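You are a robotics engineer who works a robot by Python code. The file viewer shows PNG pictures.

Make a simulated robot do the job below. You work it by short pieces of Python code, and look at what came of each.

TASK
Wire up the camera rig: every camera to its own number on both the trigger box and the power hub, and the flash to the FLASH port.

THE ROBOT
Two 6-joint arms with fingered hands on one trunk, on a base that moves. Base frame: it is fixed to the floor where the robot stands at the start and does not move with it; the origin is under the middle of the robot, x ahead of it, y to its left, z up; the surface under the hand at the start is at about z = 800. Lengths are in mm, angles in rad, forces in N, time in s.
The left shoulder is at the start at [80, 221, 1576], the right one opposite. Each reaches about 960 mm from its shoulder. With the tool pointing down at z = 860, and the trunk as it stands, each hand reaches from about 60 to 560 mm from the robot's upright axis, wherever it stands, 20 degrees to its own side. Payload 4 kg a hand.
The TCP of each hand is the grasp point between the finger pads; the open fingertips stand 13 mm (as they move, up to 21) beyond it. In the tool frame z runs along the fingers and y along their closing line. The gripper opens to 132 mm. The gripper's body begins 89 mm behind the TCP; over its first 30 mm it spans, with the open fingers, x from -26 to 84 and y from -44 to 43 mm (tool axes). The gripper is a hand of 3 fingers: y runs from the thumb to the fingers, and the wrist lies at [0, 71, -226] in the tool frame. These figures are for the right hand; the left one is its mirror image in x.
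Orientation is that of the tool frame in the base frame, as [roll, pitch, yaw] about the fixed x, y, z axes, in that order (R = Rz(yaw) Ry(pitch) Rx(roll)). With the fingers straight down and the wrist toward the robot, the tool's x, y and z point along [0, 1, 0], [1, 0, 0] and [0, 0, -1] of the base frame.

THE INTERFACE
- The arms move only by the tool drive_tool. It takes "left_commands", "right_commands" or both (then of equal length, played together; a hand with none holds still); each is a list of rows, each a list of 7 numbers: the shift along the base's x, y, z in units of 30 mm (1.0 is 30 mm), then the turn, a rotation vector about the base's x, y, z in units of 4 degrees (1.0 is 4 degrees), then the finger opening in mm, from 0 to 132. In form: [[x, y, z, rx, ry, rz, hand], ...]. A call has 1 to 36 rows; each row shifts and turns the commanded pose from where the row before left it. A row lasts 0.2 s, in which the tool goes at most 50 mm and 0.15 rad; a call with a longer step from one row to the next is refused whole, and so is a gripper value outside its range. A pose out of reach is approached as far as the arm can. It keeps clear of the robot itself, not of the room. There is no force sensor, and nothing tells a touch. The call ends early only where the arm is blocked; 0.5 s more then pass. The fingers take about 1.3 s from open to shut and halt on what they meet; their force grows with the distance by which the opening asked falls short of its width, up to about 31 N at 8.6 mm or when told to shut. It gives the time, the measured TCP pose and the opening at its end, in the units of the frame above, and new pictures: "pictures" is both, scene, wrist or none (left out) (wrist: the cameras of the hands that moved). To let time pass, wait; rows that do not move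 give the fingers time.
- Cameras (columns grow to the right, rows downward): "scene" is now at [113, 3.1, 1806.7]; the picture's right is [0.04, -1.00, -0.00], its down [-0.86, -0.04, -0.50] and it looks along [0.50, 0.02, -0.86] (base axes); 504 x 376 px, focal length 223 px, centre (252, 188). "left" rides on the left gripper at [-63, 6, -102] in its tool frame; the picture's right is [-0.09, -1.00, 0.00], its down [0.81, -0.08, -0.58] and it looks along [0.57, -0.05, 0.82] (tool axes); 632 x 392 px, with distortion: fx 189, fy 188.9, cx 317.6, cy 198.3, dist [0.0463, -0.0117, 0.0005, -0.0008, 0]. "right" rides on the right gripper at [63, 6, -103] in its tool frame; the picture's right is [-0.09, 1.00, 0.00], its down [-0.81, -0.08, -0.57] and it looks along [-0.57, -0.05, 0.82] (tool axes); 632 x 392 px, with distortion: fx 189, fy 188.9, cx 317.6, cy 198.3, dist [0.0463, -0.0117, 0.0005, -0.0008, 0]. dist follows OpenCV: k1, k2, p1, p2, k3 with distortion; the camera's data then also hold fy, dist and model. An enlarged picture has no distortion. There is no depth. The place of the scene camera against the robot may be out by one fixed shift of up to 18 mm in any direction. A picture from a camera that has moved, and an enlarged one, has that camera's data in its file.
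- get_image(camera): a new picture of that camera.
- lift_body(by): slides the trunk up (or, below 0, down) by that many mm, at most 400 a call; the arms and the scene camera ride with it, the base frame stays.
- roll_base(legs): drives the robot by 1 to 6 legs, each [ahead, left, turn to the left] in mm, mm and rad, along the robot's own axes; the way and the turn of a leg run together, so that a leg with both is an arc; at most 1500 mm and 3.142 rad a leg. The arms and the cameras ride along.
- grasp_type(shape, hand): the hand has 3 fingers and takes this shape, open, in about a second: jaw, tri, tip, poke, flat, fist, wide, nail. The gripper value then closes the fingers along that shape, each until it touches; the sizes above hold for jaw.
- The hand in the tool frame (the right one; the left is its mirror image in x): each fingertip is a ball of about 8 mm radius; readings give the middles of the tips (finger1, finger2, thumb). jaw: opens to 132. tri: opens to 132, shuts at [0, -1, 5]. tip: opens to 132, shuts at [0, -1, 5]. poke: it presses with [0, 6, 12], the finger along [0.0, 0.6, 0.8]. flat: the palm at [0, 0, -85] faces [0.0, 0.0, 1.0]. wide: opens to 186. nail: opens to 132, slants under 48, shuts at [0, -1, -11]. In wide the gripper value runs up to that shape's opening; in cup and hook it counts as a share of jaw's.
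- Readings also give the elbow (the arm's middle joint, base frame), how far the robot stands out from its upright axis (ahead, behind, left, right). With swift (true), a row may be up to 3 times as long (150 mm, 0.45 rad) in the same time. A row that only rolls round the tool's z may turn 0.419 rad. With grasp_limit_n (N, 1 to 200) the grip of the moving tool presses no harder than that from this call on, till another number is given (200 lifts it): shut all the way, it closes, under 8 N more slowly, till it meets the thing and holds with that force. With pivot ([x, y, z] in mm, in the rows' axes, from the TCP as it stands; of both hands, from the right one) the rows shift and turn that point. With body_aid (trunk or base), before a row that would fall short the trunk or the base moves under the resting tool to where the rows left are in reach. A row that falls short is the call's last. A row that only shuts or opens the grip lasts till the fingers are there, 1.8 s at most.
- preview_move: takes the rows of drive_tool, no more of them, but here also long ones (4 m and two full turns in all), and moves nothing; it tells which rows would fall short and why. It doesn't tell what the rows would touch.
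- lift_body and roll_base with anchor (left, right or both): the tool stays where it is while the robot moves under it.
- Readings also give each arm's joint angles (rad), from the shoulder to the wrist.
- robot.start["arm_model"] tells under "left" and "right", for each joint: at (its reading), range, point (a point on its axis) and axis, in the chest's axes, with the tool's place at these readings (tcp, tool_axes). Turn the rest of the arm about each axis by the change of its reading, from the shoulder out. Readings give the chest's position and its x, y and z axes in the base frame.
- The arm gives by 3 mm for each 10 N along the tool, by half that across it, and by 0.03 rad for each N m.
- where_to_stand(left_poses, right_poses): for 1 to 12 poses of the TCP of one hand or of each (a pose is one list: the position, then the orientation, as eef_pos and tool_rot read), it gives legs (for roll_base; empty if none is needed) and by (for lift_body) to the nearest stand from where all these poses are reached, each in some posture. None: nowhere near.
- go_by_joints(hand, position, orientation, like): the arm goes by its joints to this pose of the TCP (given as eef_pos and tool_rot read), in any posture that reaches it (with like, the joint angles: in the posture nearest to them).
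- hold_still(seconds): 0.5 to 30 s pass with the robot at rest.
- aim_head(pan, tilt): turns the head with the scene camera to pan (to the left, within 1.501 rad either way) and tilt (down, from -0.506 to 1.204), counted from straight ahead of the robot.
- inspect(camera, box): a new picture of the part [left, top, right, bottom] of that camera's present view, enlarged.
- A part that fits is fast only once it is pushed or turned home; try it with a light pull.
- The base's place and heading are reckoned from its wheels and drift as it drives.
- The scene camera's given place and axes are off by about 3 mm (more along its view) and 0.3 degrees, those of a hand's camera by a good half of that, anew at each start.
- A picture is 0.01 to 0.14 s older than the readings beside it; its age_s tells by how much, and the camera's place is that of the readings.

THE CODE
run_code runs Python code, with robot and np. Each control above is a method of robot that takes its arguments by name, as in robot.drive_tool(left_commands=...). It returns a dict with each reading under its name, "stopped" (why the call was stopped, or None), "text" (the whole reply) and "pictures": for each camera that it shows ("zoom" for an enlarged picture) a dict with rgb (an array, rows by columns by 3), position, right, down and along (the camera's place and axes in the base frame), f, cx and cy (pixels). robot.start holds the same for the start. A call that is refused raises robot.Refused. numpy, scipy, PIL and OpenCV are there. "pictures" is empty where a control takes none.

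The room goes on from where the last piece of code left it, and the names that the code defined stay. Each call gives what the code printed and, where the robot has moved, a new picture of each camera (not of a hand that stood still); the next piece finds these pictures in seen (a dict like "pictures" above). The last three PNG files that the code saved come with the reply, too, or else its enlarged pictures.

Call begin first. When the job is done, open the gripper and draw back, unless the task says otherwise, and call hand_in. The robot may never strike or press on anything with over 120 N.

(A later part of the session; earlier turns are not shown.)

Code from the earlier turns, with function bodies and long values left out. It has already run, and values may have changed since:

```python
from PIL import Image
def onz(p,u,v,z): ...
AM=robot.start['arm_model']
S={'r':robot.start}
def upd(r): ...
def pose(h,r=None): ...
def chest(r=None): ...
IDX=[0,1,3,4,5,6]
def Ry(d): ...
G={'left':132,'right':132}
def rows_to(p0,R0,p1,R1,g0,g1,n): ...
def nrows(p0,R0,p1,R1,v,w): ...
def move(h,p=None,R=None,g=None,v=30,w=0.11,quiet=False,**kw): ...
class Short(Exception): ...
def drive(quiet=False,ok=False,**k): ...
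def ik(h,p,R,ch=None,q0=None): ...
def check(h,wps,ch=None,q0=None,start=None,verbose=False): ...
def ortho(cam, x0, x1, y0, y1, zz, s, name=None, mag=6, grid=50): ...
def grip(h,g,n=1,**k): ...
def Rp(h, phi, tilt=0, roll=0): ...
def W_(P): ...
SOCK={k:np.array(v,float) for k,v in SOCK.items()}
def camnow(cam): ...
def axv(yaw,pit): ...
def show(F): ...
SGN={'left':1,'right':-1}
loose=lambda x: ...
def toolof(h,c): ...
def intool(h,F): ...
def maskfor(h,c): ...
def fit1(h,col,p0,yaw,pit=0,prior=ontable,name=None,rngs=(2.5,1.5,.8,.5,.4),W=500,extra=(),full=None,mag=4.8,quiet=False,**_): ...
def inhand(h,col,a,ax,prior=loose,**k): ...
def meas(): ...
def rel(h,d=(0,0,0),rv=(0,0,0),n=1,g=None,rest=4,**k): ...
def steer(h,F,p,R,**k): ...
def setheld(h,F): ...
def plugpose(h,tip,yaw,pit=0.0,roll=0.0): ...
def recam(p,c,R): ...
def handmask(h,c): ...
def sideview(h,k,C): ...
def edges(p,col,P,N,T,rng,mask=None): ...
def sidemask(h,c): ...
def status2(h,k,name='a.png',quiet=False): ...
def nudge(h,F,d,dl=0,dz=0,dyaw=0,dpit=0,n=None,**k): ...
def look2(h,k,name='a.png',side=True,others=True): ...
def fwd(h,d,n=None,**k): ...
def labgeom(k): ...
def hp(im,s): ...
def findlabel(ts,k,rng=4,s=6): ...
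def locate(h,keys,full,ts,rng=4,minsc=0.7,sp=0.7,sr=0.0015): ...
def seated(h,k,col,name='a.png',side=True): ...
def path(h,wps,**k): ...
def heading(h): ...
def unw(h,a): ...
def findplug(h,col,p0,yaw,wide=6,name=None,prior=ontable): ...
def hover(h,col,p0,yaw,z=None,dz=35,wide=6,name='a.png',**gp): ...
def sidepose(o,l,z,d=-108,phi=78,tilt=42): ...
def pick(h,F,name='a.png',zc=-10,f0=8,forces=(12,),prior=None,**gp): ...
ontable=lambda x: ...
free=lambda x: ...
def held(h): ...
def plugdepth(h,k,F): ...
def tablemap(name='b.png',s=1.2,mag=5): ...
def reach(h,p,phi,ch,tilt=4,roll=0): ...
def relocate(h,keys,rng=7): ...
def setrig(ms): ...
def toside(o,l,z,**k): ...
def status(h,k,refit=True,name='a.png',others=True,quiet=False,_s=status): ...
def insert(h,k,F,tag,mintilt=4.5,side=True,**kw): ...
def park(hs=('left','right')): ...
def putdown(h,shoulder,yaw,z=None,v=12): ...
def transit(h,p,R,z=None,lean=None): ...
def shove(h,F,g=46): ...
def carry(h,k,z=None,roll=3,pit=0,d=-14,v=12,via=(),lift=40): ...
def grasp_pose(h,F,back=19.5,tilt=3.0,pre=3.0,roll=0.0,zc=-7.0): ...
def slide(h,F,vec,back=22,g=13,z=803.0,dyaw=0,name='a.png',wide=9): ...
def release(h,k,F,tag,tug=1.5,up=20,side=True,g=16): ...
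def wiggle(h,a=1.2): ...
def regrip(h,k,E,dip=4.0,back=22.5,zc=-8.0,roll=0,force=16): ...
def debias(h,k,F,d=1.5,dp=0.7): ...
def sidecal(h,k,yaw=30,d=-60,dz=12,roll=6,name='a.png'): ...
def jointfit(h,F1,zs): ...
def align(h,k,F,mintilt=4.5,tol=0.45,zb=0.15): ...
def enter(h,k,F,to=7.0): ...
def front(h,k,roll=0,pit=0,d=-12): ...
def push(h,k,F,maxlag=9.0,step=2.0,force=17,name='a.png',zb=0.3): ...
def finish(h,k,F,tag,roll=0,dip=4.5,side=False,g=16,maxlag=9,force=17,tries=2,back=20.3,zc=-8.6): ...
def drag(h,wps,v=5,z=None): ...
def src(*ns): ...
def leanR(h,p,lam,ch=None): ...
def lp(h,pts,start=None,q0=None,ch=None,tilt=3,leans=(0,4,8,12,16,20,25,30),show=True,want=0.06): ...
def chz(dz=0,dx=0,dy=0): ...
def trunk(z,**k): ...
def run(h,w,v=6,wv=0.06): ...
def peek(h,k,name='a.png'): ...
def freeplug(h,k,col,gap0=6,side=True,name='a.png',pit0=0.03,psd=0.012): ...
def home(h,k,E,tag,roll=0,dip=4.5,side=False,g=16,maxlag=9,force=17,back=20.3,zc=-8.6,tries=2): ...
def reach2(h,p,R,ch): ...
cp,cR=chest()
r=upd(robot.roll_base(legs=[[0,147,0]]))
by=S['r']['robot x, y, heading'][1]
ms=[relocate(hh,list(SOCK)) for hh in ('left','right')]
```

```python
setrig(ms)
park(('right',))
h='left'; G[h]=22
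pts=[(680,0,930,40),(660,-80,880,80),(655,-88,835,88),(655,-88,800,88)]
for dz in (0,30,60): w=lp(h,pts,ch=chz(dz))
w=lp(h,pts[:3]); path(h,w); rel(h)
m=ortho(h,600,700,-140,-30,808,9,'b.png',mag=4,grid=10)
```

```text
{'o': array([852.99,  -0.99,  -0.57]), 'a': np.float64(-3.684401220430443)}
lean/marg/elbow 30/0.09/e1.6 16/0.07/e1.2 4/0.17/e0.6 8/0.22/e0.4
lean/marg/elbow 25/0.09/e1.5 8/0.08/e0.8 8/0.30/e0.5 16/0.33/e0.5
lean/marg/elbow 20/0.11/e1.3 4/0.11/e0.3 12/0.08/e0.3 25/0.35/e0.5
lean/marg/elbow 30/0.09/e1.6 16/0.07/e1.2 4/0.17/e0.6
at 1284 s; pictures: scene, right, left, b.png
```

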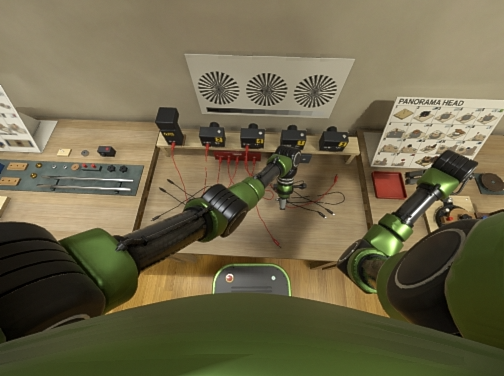

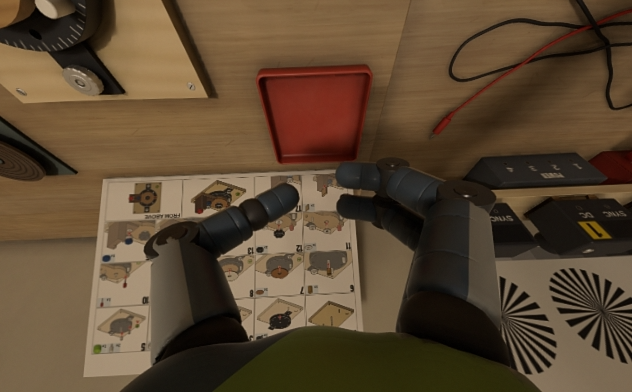

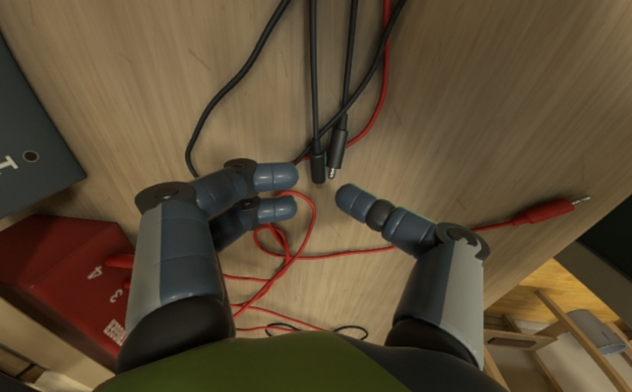

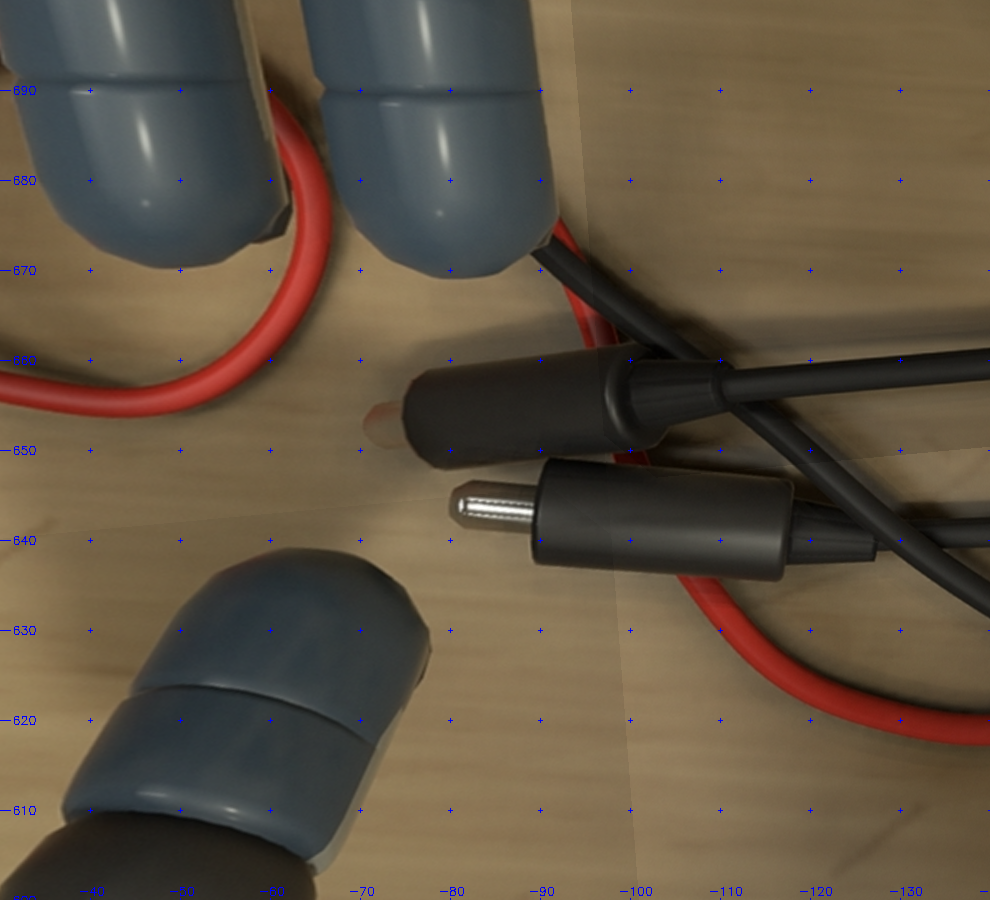

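```python
path(h,lp(h,[(655,-88,880,88)])); 
upd(robot.grasp_type(shape='jaw',hand=h)); G[h]=70; grip(h,70,6)
print(S['r'][h+'_fingertips'],S['r'][h+'_finger_gap'])
def tippose(h,P,R,i=2):
    return np.array(P,float)-R@np.array(S['r'][h+'_fingertips'][i],float),R
Rl=Ry(-16)@Rp(h,85,0)
way=[(637,-66,835),(637,-66,810),(649,-70,810),(650,-80,810),(648,-92,811),(635,-94,812),(620,-101,812),(609,-113,812),(603,-122,812),(603,-122,845)]
w=[tippose(h,P,Rl) for P in way]; print(check(h,w))
path(h,w[:1],v=15); rel(h)
m=ortho(h,590,700,-150,-30,808,8,'b.png',mag=4,grid=10)
```

```text
lean/marg/elbow 0/0.07/e0.7
[[-12.3, 43.1, 5.1], [12.0, 41.7, 5.4], [-0.7, -44.6, 4.1]] 69.2
{'q': array([-0.82,  0.48,  0.  ,  0.95,  0.27, -1.76,  0.75]), 'marg': np.float64(0.108), 'err': np.float64(0.0), 'minw': np.float64(1.61)}
at 1291 s; pictures: scene, left, b.png
```

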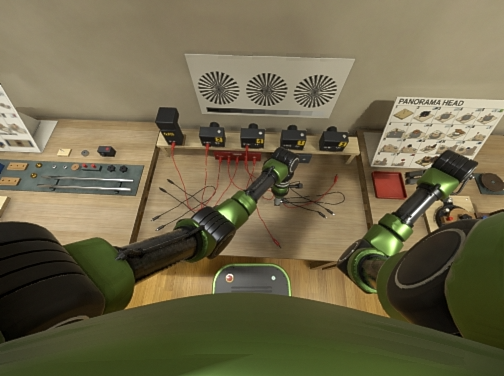

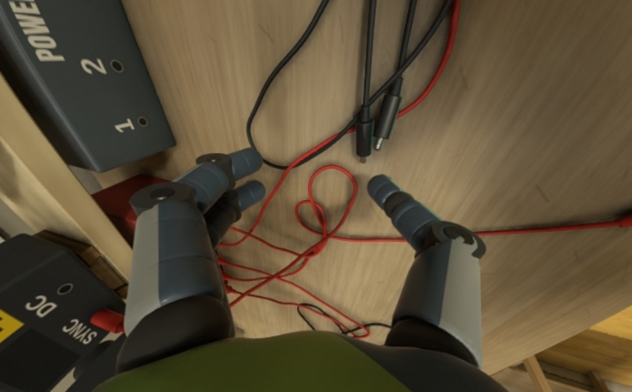

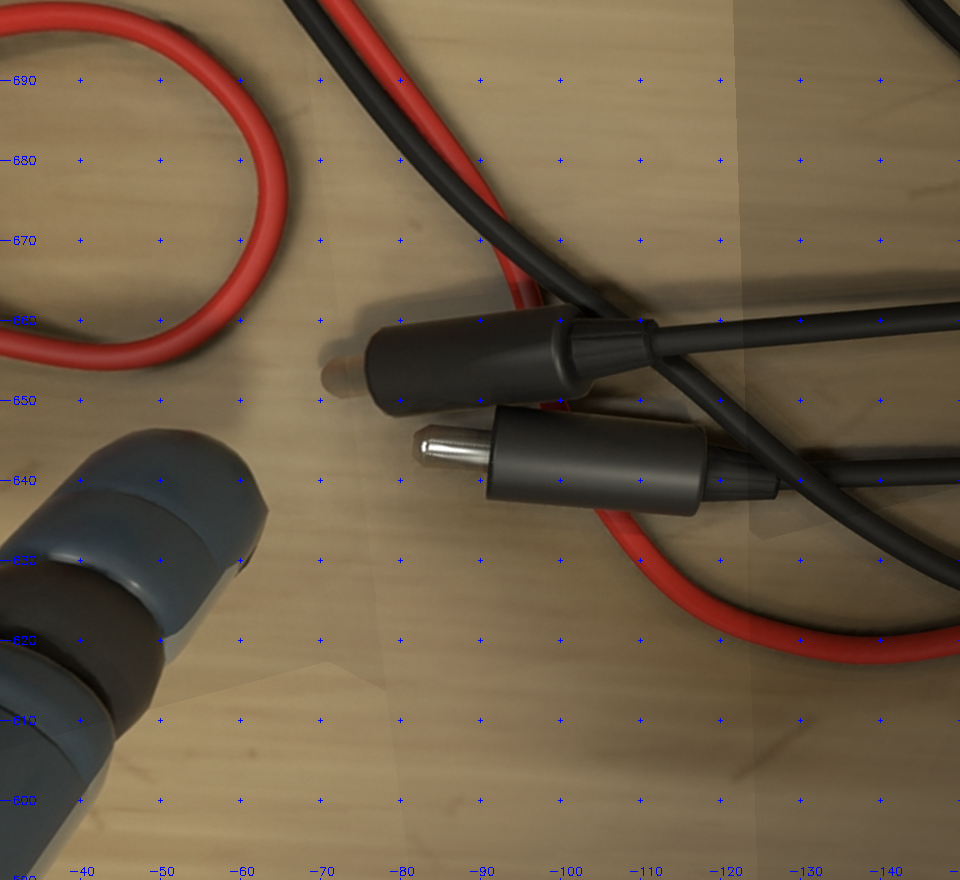

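```python
trunk(1470,anchor='left')
grip(h,100,5); print(S['r'][h+'_fingertips'])
Rl=Ry(-9)@Rp(h,85,0)
way=[(637,-66,835),(637,-66,810),(650,-70,810),(652,-80,810),(650,-91,811),(636,-94,812),(620,-101,812),(609,-113,812),(603,-122,812),(606,-117,812),(606,-117,845)]
w=[tippose(h,P,Rl) for P in way]; print(check(h,w))
path(h,w[:5],v=5); rel(h); m1=ortho(h,590,700,-150,-30,808,5,None,mag=3,grid=10)
path(h,w[5:],v=5); rel(h); m2=ortho(h,590,700,-150,-30,808,5,None,mag=3,grid=10)
Image.fromarray(np.hstack([m1['rgb'],m2['rgb']])).save('b.png')
```

```text
chest [206.3, 43.3, 1471.1]
[[-12.0, 58.2, 5.3], [11.6, 57.8, 5.6], [0.1, -58.9, 3.9]]
{'q': array([-0.75,  0.58,  0.  ,  0.84,  0.33, -1.85,  0.7 ]), 'marg': np.float64(0.129), 'err': np.float64(0.0), 'minw': np.float64(1.62)}
at 1310 s; pictures: scene, right, left, b.png
```

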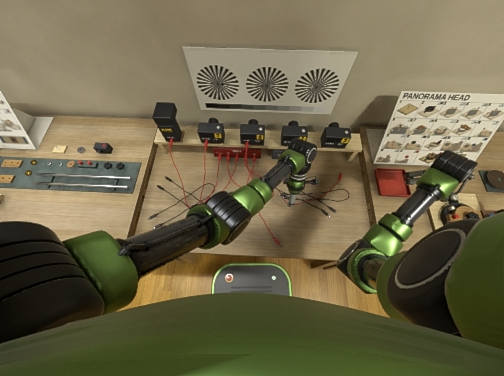

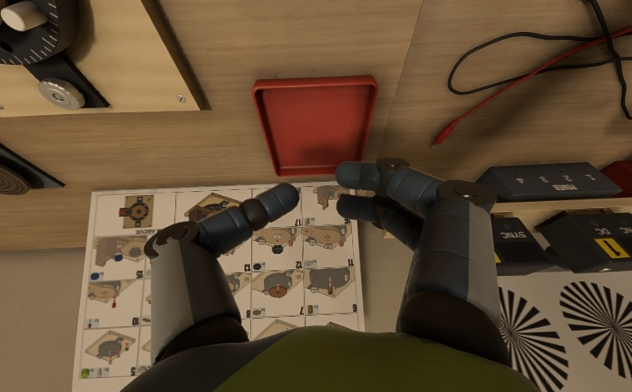

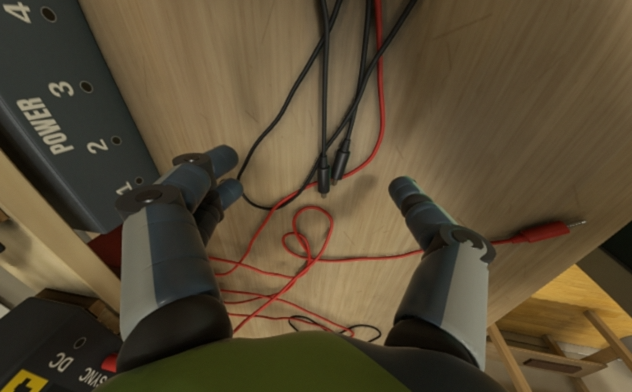

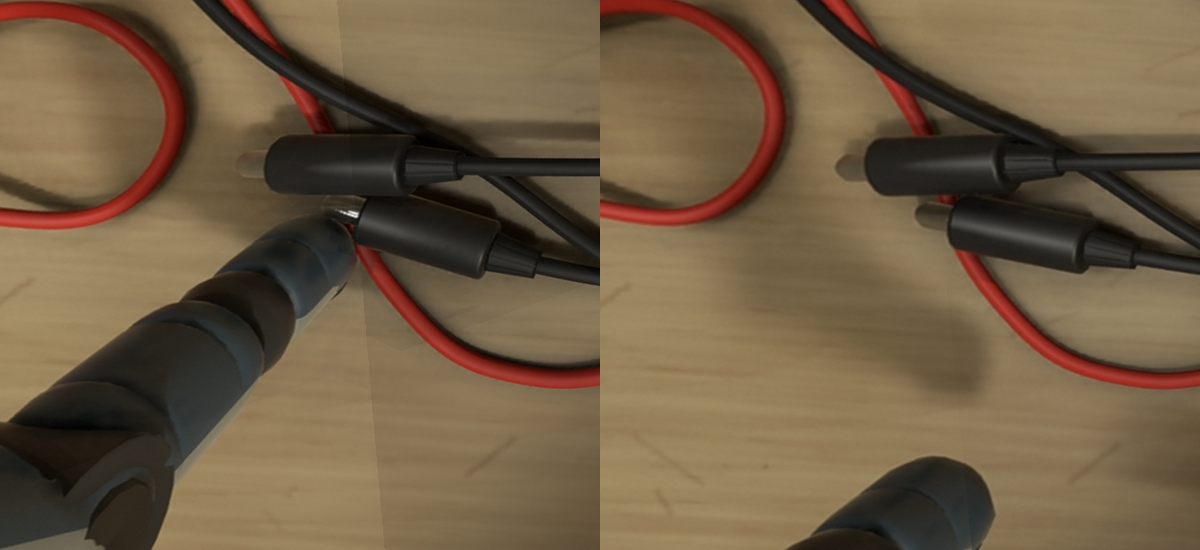

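```python
path(h,lp(h,[(660,-60,900,80),(680,60,960,40)]))
upd(robot.grasp_type(shape='nail',hand=h)); grip(h,22,5); park(('left',))
h='right'; G[h]=22
pts=[(650,-350,980,-30),(660,-150,900,-80),(667,-91,838,-91)]
w=lp(h,pts+[(667,-91,800,-91),(720,-110,815,-125),(755,-185,815,-165)])
path(h,w[:3]); rel(h)
m=ortho(h,610,720,-160,-40,808,8,'b.png',mag=4,grid=10)
```

```text
lean/marg/elbow 25/0.07/e1.5 30/-0.06/e1.9
path bad {'q': array([-0.57,  0.05,  0.  ,  1.89, -0.31, -2.06, -0.33]), 'marg': np.float64(-0.087), 'err': np.float64(0.0), 'minw': np.float64(1.92)}
[660. -60. 900.] [-0.65  0.22  0.    1.51  0.31 -1.94  0.51] 0.0 0.07
[680.  60. 960.] [-0.57  0.05  0.    1.89 -0.31 -2.06 -0.33] 0.0 -0.06
Traceback (most recent call last):
  File "code159", line 1, in <module>
    path(h,lp(h,[(660,-60,900,80),(680,60,960,40)]))
    ~~~~^^^^^^^^^^^^^^^^^^^^^^^^^^^^^^^^^^^^^^^^^^^^
  File "code50", line 4, in path
    if c['err']>1 or c['marg']<0.02: print('path bad',c); check(h,wps,verbose=True); raise Short()
                                                                                     ^^^^^^^^^^^^^
Short
at 1310 s; pictures: none, as the robot has not moved
```

```python
h='left'; trunk(1520); print(pose(h)[0])
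path(h,lp(h,[(680,60,930,40),(680,250,980,10)],leans=(8,16,24,32,38)))
upd(robot.grasp_type(shape='nail',hand=h)); grip(h,22,5); park(('left',))
h='right'; G[h]=22
pts=[(650,-350,980,-30),(660,-150,900,-80),(667,-91,838,-91)]
w=lp(h,pts+[(667,-91,800,-91),(720,-110,815,-125),(755,-185,815,-165)])
path(h,w[:3]); rel(h)
m=ortho(h,610,720,-160,-40,808,8,'b.png',mag=4,grid=10)
```

```text
chest [205.2, 43.1, 1518.8]
[ 664.  -120.6  906.1]
lean/marg/elbow 38/0.09/e1.7 8/0.11/e1.9
lean/marg/elbow 0/0.10/e1.8 30/0.04/e1.8 12/0.07/e1.3 0/0.10/e0.9 0/0.15/e0.7 0/0.30/e0.7
path bad {'q': array([-0.21,  0.13,  0.  ,  1.32,  0.11, -1.93,  0.24]), 'marg': np.float64(0.004), 'err': np.float64(0.0), 'minw': np.float64(1.31)}
[ 650. -350.  980.] [ 0.26  0.09  0.    1.75 -0.73 -1.9  -1.52] 0.0 0.1
[ 660. -150.  900.] [-0.13 -0.14  0.    1.78 -0.1  -1.82 -0.02] 0.0 0.19
[667. -91. 838.] [-0.21  0.13  0.    1.32  0.11 -1.93  0.24] 0.0 0.07
Traceback (most recent call last):
  File "code160", line 7, in <module>
    path(h,w[:3]); rel(h)
    ~~~~^^^^^^^^^
  File "code50", line 4, in path
    if c['err']>1 or c['marg']<0.02: print('path bad',c); check(h,wps,verbose=True); raise Short()
                                                                                     ^^^^^^^^^^^^^
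Short
at 1324 s; pictures: scene, right, left
```

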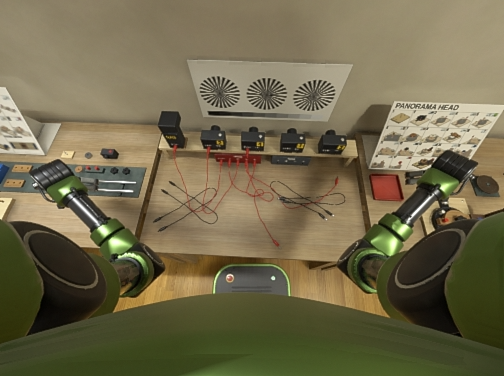

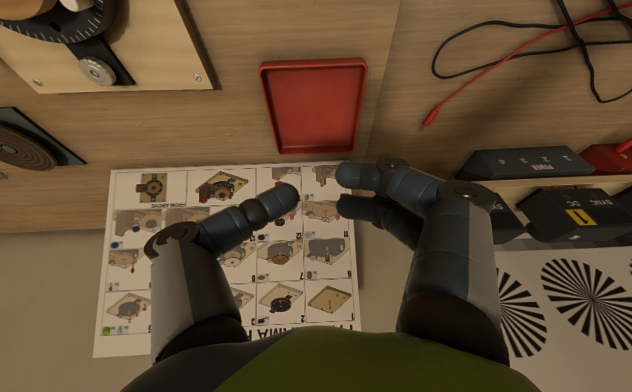

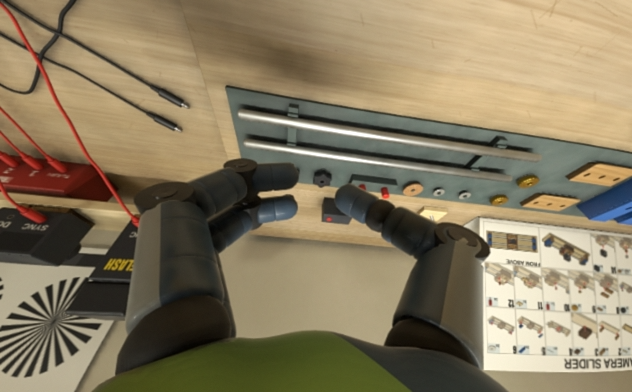

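```python
def dense(h,pts,step=70,da=20):
    p0=pose(h)[0]; last=[*p0,heading(h),3]; out=[]
    for pt in pts:
        pt=list(pt)+([3] if len(pt)<5 else []); a=np.array(last,float); b=np.array(pt,float)
        n=int(max(1,np.ceil(np.linalg.norm(b[:3]-a[:3])/step),np.ceil(abs(b[3]-a[3])/da)))
        out+=[tuple(a+(b-a)*i/n) for i in range(1,n+1)]; last=pt
    return out
LE=(0,4,8,12,16,20,25,30,36)
def flow(h,w,v=25,wv=0.11,hold=False):
    c=check(h,w)
    if c['err']>1 or c['marg']<0.02: print('path bad',c); raise Short()
    i=0; gs=[]
    while i<len(w):
        p0,R0=pose(h); rows=[]
        while i<len(w):
            n=nrows(p0,R0,*w[i],v,wv)
            if rows and len(rows)+n>36: break
            rows+=rows_to(p0,R0,*w[i],G[h],G[h],n); p0,R0=w[i]; i+=1
        while rows: drive(quiet=True,**{h+'_commands':rows[:36]}); rows=rows[36:]
        gs.append(S['r'][h+'_finger_gap'])
        if hold and gs[-1]<3: print('LOST',gs,pose(h)[0]); raise Short()
    move(h,*w[-1],quiet=True); rel(h)
    if hold: print('gaps',gs,S['r'][h+'_finger_gap'],pose(h)[0])
def fly(h,pts,show=False,**k):
    w=lp(h,dense(h,pts),leans=LE,show=show); flow(h,w,**k); return w
fly(h,[(650,-350,980,-30),(660,-150,900,-80),(667,-91,835,-91)],show=True)
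m=ortho(h,610,720,-160,-40,808,8,'b.png',mag=4,grid=10)
```

```text
lean/marg/elbow 0/0.45/e1.7 0/0.29/e1.8 0/0.10/e1.8 12/0.08/e1.8 20/0.07/e1.8 25/0.09/e1.8 25/0.09/e1.7 20/0.09/e1.6 12/0.08/e1.3
at 1332 s; pictures: scene, right, b.png
```

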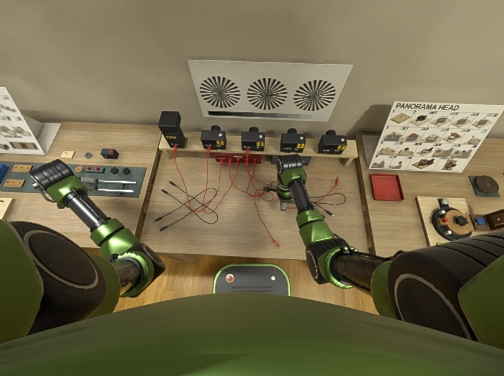

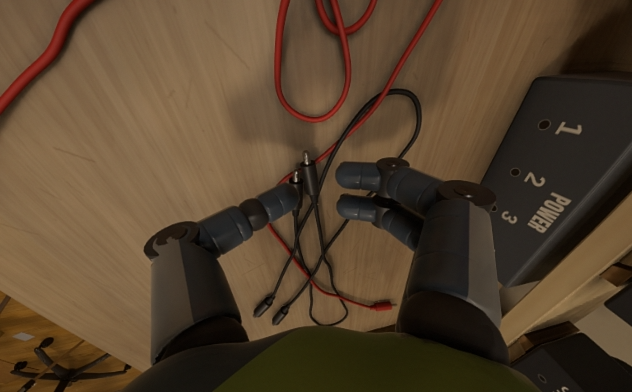

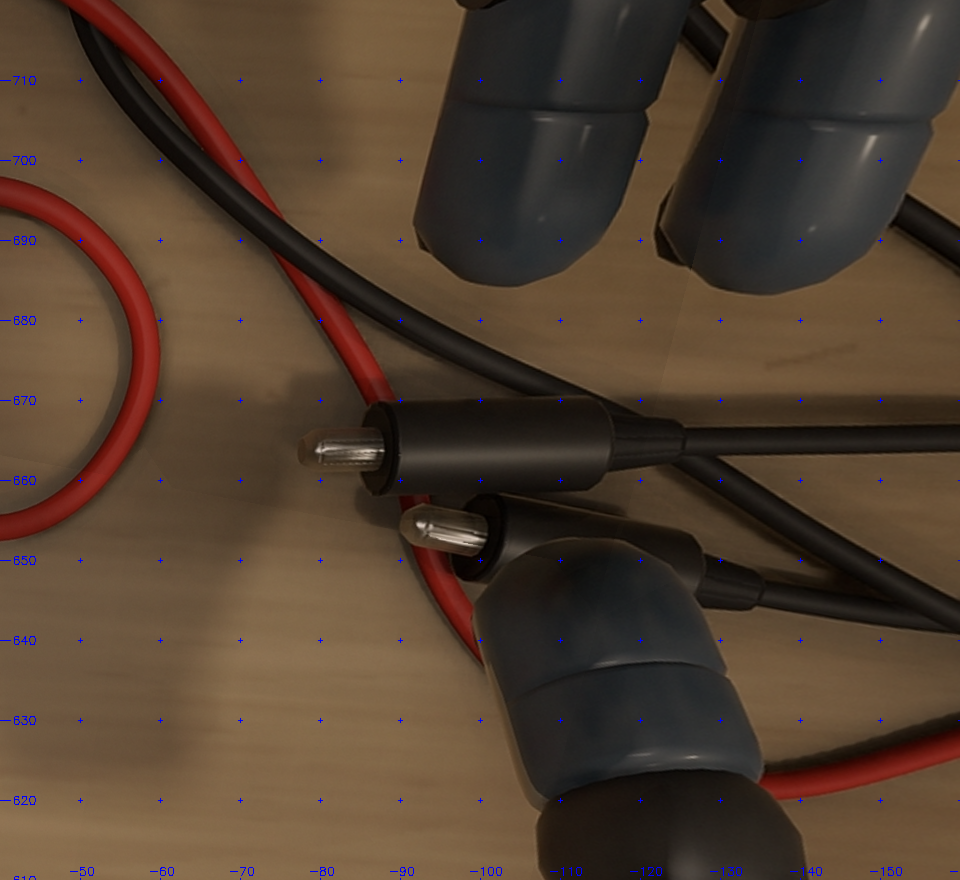

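```python
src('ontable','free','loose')
Fa=fit1(h,'black',[664,-87,809.5],89,0,prior=loose); Fb=fit1(h,'black',[653.5,-100,807.5],80,3,prior=loose)
Image.fromarray(np.hstack([Fa['im'],Fb['im']])).save('a.png'); print(Fa['a'],pose(h)[0])
```

```text
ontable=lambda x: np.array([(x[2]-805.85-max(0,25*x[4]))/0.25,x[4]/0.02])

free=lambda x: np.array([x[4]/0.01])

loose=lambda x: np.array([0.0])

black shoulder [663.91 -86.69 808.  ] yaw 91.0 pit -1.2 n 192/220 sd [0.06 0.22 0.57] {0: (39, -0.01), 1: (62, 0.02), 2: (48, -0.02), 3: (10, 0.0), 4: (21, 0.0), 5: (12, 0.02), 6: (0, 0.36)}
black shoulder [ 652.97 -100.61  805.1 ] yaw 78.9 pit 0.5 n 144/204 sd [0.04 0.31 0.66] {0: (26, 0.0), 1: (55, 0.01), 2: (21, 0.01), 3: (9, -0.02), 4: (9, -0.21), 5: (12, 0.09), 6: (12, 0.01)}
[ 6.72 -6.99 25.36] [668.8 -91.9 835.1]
at 1332 s; pictures: a.png
```

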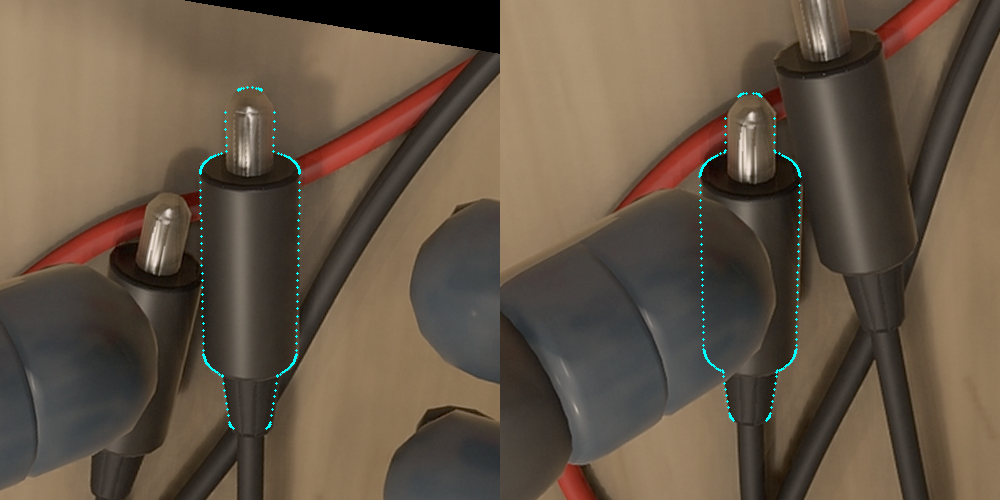

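```python
grip(h,19,2)
R=Rp(h,-89,0,4); mid=Fa['p']-13*axv(np.radians(91),0); p=np.array([mid[0],mid[1],803.5])
print(check(h,[(p+[0,28,14],R),(p+[0,28,0],R),(p,R)]))
steer(h,Fa,p+[0,26,14],R,n=4); rel(h,[0,0,-14],n=3); print(pose(h)[0],S['r'][h+'_fingertips'])
m1=ortho(h,620,710,-150,-50,808,6,None,mag=3,grid=10)
rel(h,[0.4,-26,0],n=8); print(pose(h)[0])
m2=ortho(h,620,710,-150,-50,808,6,None,mag=3,grid=10)
Image.fromarray(np.hstack([m1['rgb'],m2['rgb']])).save('b.png')
```

```text
{'q': array([-0.18,  0.25,  0.  ,  1.03,  0.1 , -1.91,  0.15]), 'marg': np.float64(0.064), 'err': np.float64(0.0), 'minw': np.float64(1.89)}
[667.8 -73.7 804.6] [[12.1, 18.5, -10.3], [-11.3, 16.8, -11.2], [0.8, -18.9, -11.7]]
[668.  -97.6 803.7]
at 1339 s; pictures: scene, right, b.png
```

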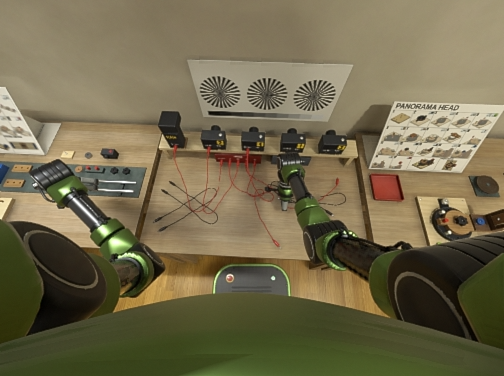

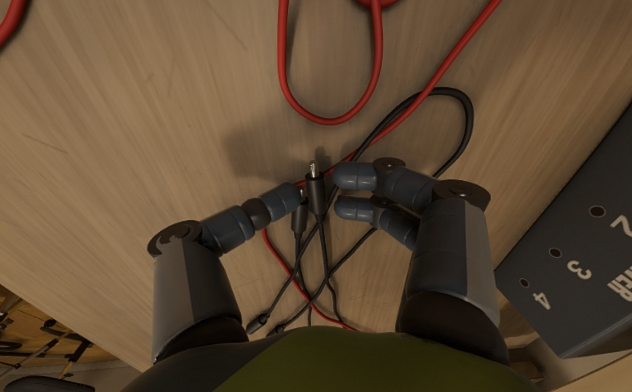

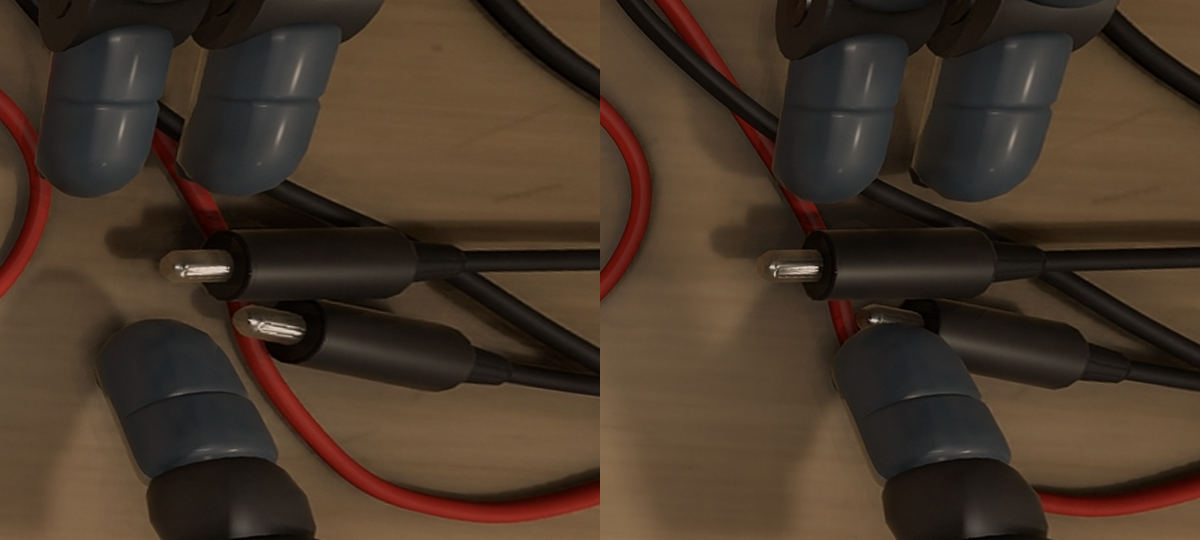

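```python
rel(h,[0,-4,0],n=2); rel(h,[0,4,0],n=2)
grip(h,0,1,grasp_limit_n=8); grip(h,0,4); g1=S['r'][h+'_finger_gap']
m1=ortho(h,620,710,-150,-50,808,6,None,mag=3,grid=10)
rel(h,[0,6,9],n=4); g2=S['r'][h+'_finger_gap']; print(g1,g2,S['r'][h+'_fingertips'])
m2=ortho(h,620,710,-150,-50,808,6,None,mag=3,grid=10)
Image.fromarray(np.hstack([m1['rgb'],m2['rgb']])).save('b.png')
```

```text
7.4 0.0 [[12.2, 4.0, -10.6], [-11.2, 3.5, -11.9], [0.5, -3.5, -12.7]]
at 1347 s; pictures: scene, right, b.png
```

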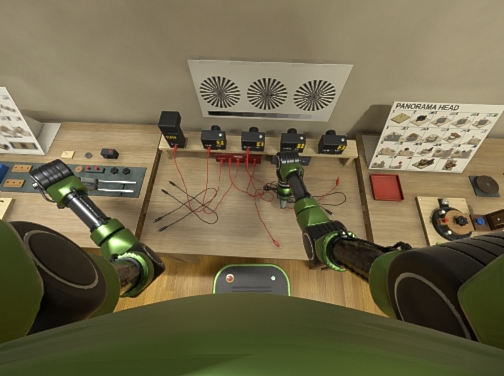

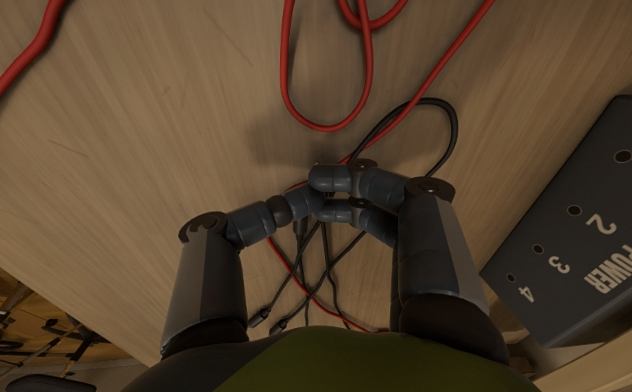

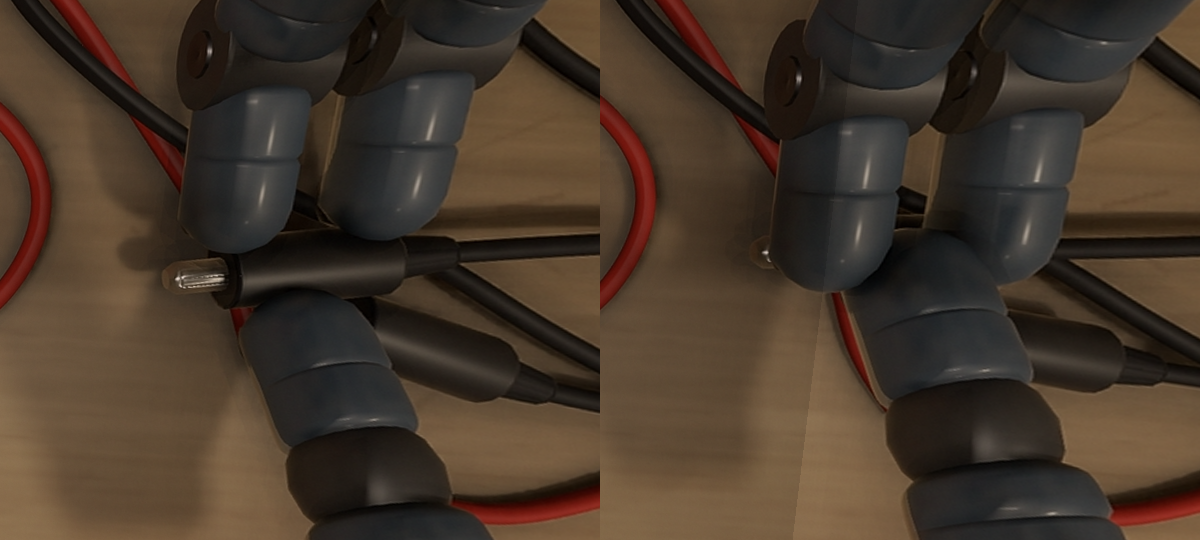

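```python
rel(h,[0,0,6],n=2); grip(h,20,3); rel(h,[0,0,6],n=2)
m2=ortho(h,620,710,-150,-50,808,8,'b.png',mag=4,grid=10)
Fa=fit1(h,'black',[666,-86,809.5],90,0,prior=loose,name='a.png',rngs=(4,2.5,1.5,.8,.5,.4)); print(Fa['a'],pose(h)[0])
```

```text
black shoulder [664.3  -84.92 806.06] yaw 94.8 pit -8.3 n 168/244 sd [0.03 0.2  0.54] {0: (41, -0.08), 1: (62, 0.03), 2: (18, 0.11), 3: (8, 0.02), 4: (13, -0.0), 5: (11, -0.0), 6: (15, -0.03)}
[ 8.43 -4.52 17.58] [667.7 -92.7 824.6]
at 1353 s; pictures: scene, right, b.png, a.png
```

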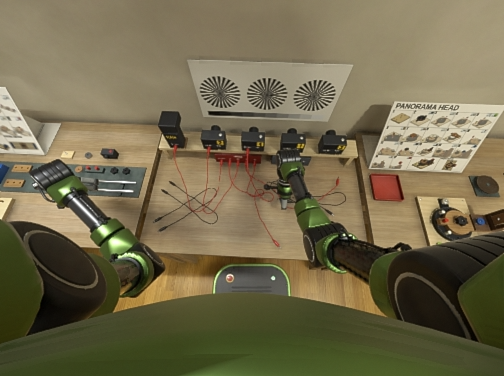

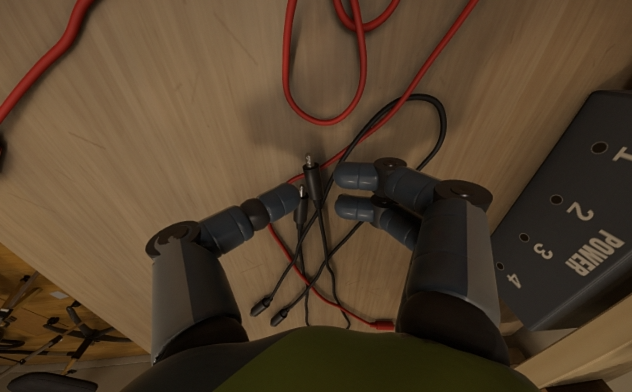

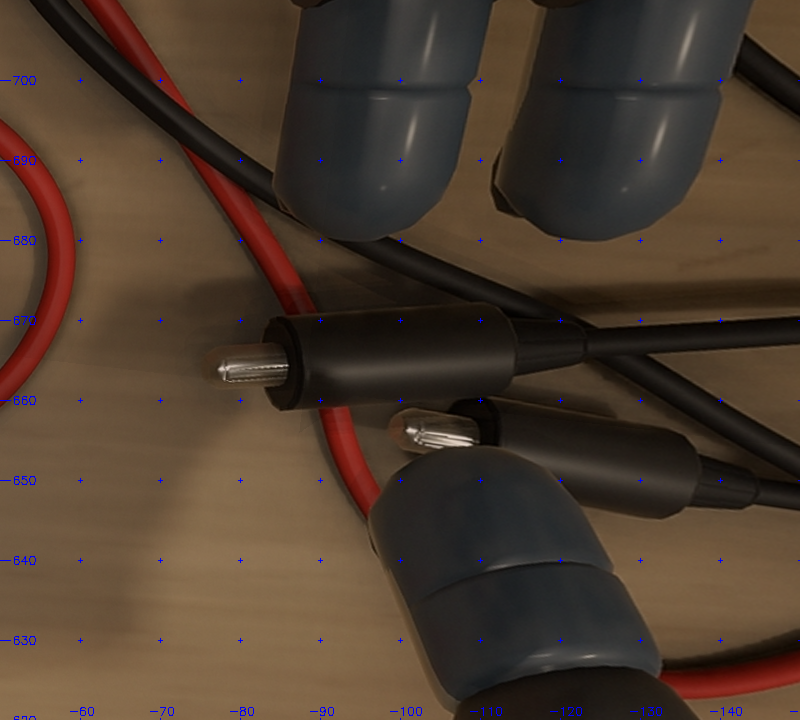

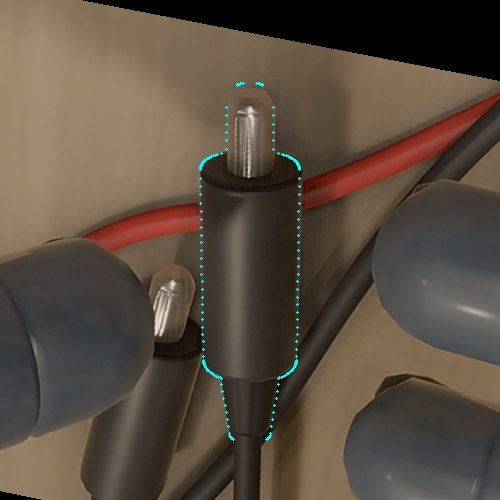

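```python
grip(h,18,2)
ax=axv(np.radians(94),0); R=Rp(h,94-180,0,1); mid=Fa['p']-13*ax; p=np.array([mid[0],mid[1],803.3])
steer(h,Fa,p+14*ax+[0,0,8],R,n=4); rel(h,[0,0,-8],n=3); rel(h,-26*ax,n=8); rel(h,12*ax,n=4); rel(h,[0,0,-2.5],n=2); print(pose(h)[0])
F1=fit1(h,'black',Fa['p']+[0,0,2],94,0,prior=free,rngs=(4,2.5,1.5,.8,.5,.4)); print(F1['a'],F1['axt'])
Image.fromarray(F1['im']).save('a.png'); m2=ortho(h,620,710,-150,-50,808,8,'b.png',mag=4,grid=10)
```

```text
[664.5 -96.3 801.8]
black shoulder [663.93 -84.44 808.34] yaw 94.3 pit -0.7 n 160/204 sd [0.03 0.17 0.36] {0: (39, -0.09), 1: (52, 0.09), 2: (31, 0.02), 3: (9, -0.06), 4: (19, -0.02), 5: (10, 0.05), 6: (0, 0.33)}
[12.44  0.1  -6.88] [ 1.   -0.    0.01]
at 1362 s; pictures: scene, right, a.png, b.png
```

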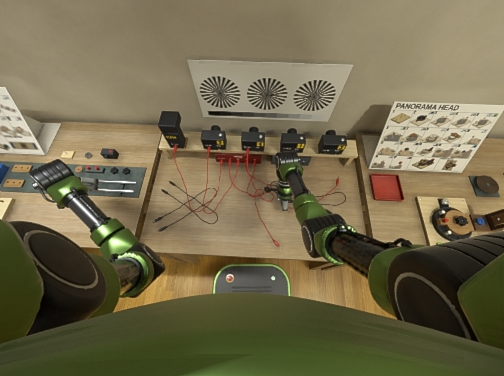

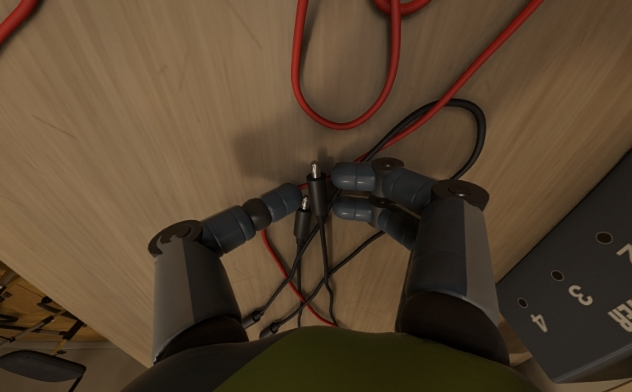

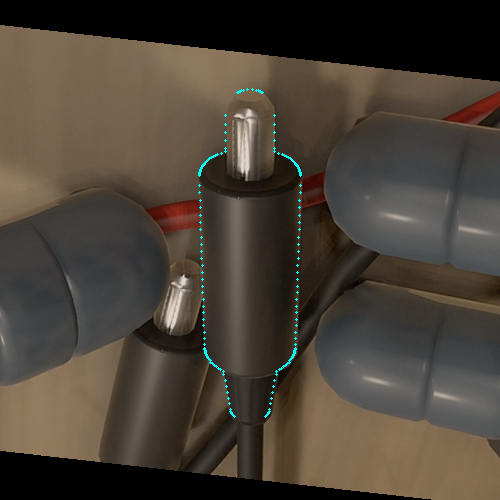

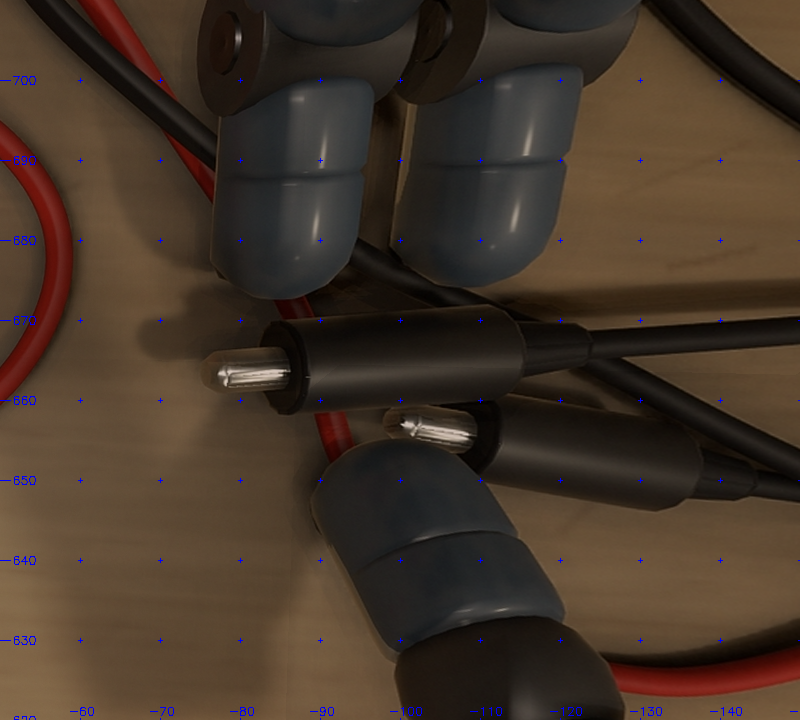

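```python
rel(h,[0,1,-2],n=2); print(pose(h)[0])
grip(h,0,1,grasp_limit_n=6); grip(h,0,4); g1=S['r'][h+'_finger_gap']
m1=ortho(h,620,710,-150,-50,808,6,None,mag=3,grid=10)
rel(h,[0,2,9],n=2); g2=S['r'][h+'_finger_gap']; print(g1,g2,S['r'][h+'_fingertips'],pose(h)[0])
m2=ortho(h,620,710,-150,-50,808,6,None,mag=3,grid=10)
Image.fromarray(np.hstack([m1['rgb'],m2['rgb']])).save('b.png')
```

```text
[664.3 -96.2 801.3]
9.2 8.6 [[11.8, 8.8, -11.3], [-12.1, 9.3, -10.7], [-0.6, -15.9, -13.3]] [665.2 -94.7 807.1]
at 1367 s; pictures: scene, right, b.png
```

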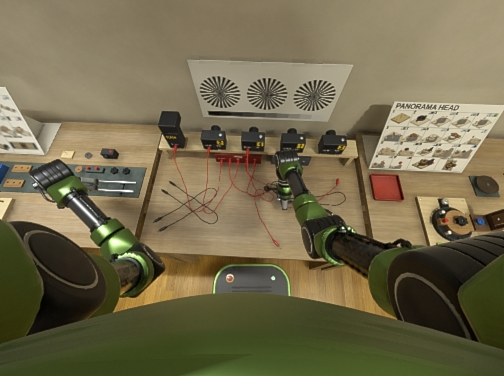

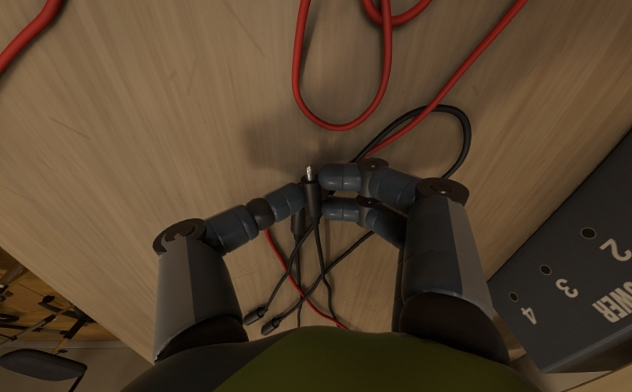

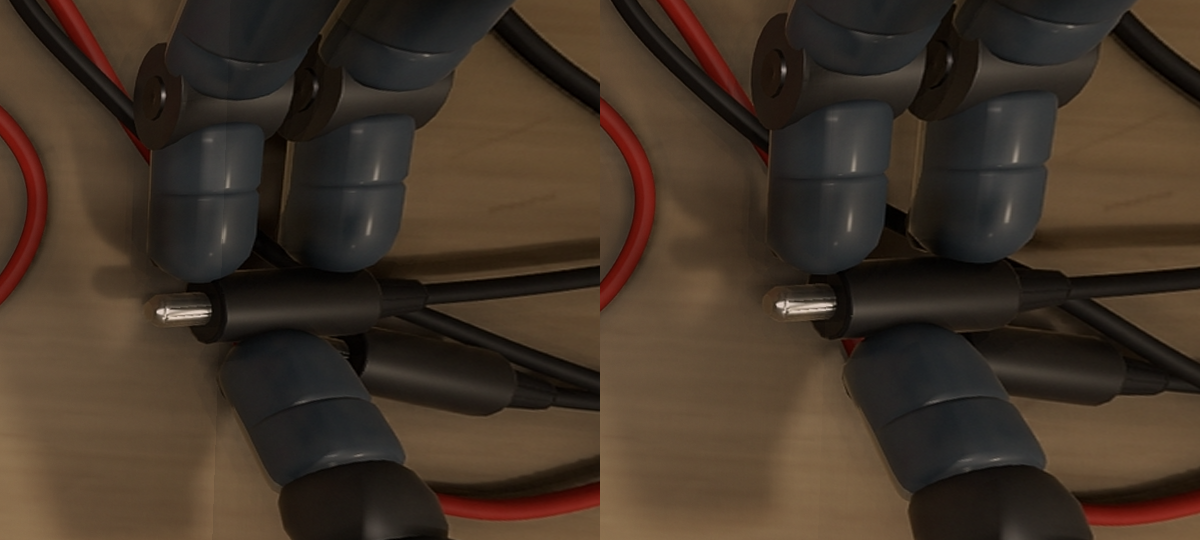

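```python
grip(h,0,2,grasp_limit_n=9)
fly(h,[(668,-95,814,-86,0),(695,-120,815,-105,0),(722,-165,814,-130,0),(732,-205,810,-148,0)],v=7,wv=0.06,hold=True,show=True)
p,R=pose(h); rel(h,[0,0,801.5-p[2]],n=3); grip(h,22,3); rel(h,[0,0,35],n=3)
print(pose(h)[0])
fly(h,[(700,-210,870,-100),(715,-210,850,-20),(732,-205,835,32)],show=True)
F=findplug(h,'black',[743,-198],34,9,'a.png')
```

```text
lean/marg/elbow 4/0.06/e1.1 0/0.09/e0.9 0/0.15/e0.8 0/0.21/e0.8 0/0.28/e0.8
gaps [7.4] 7.3 [ 732.4 -205.6  808.7]
[ 733.  -204.4  836.3]
lean/marg/elbow 0/0.07/e0.9 16/0.10/e1.3 20/0.10/e1.5 16/0.08/e1.4 8/0.07/e1.3 0/0.12/e1.2 0/0.23/e1.2 0/0.41/e1.3 0/0.60/e1.3 0/0.80/e1.3
black shoulder [ 730.53 -188.34  805.8 ] yaw 42.3 pit -0.0 n 8/224 sd [0.38 0.49 0.1 ] {5: (2, 0.03), 6: (6, -0.01)}
at 1389 s; pictures: scene, right, a.png
```

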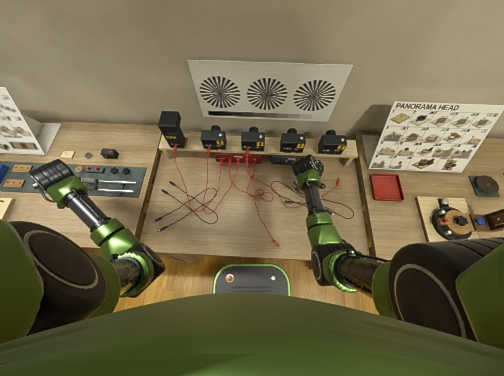

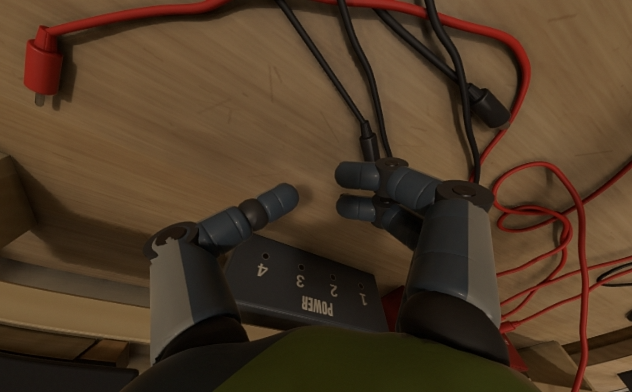

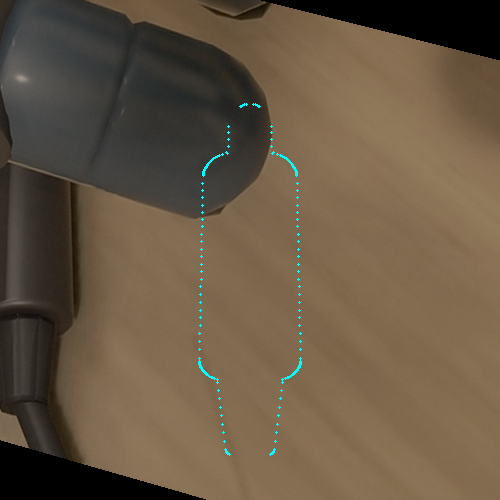

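```python
c=camnow(h); print(onz(c,367,135,806),onz(c,372,160,806))
P=onz(c,370,150,806)
fly(h,[(P[0],P[1],840,42)])
m2=ortho(h,640,790,-250,-90,806,5,'b.png',mag=3,grid=10)
```

```text
[ 696.68 -183.88  806.  ] [ 710.44 -169.21  806.  ]
at 1392 s; pictures: scene, right, b.png
```

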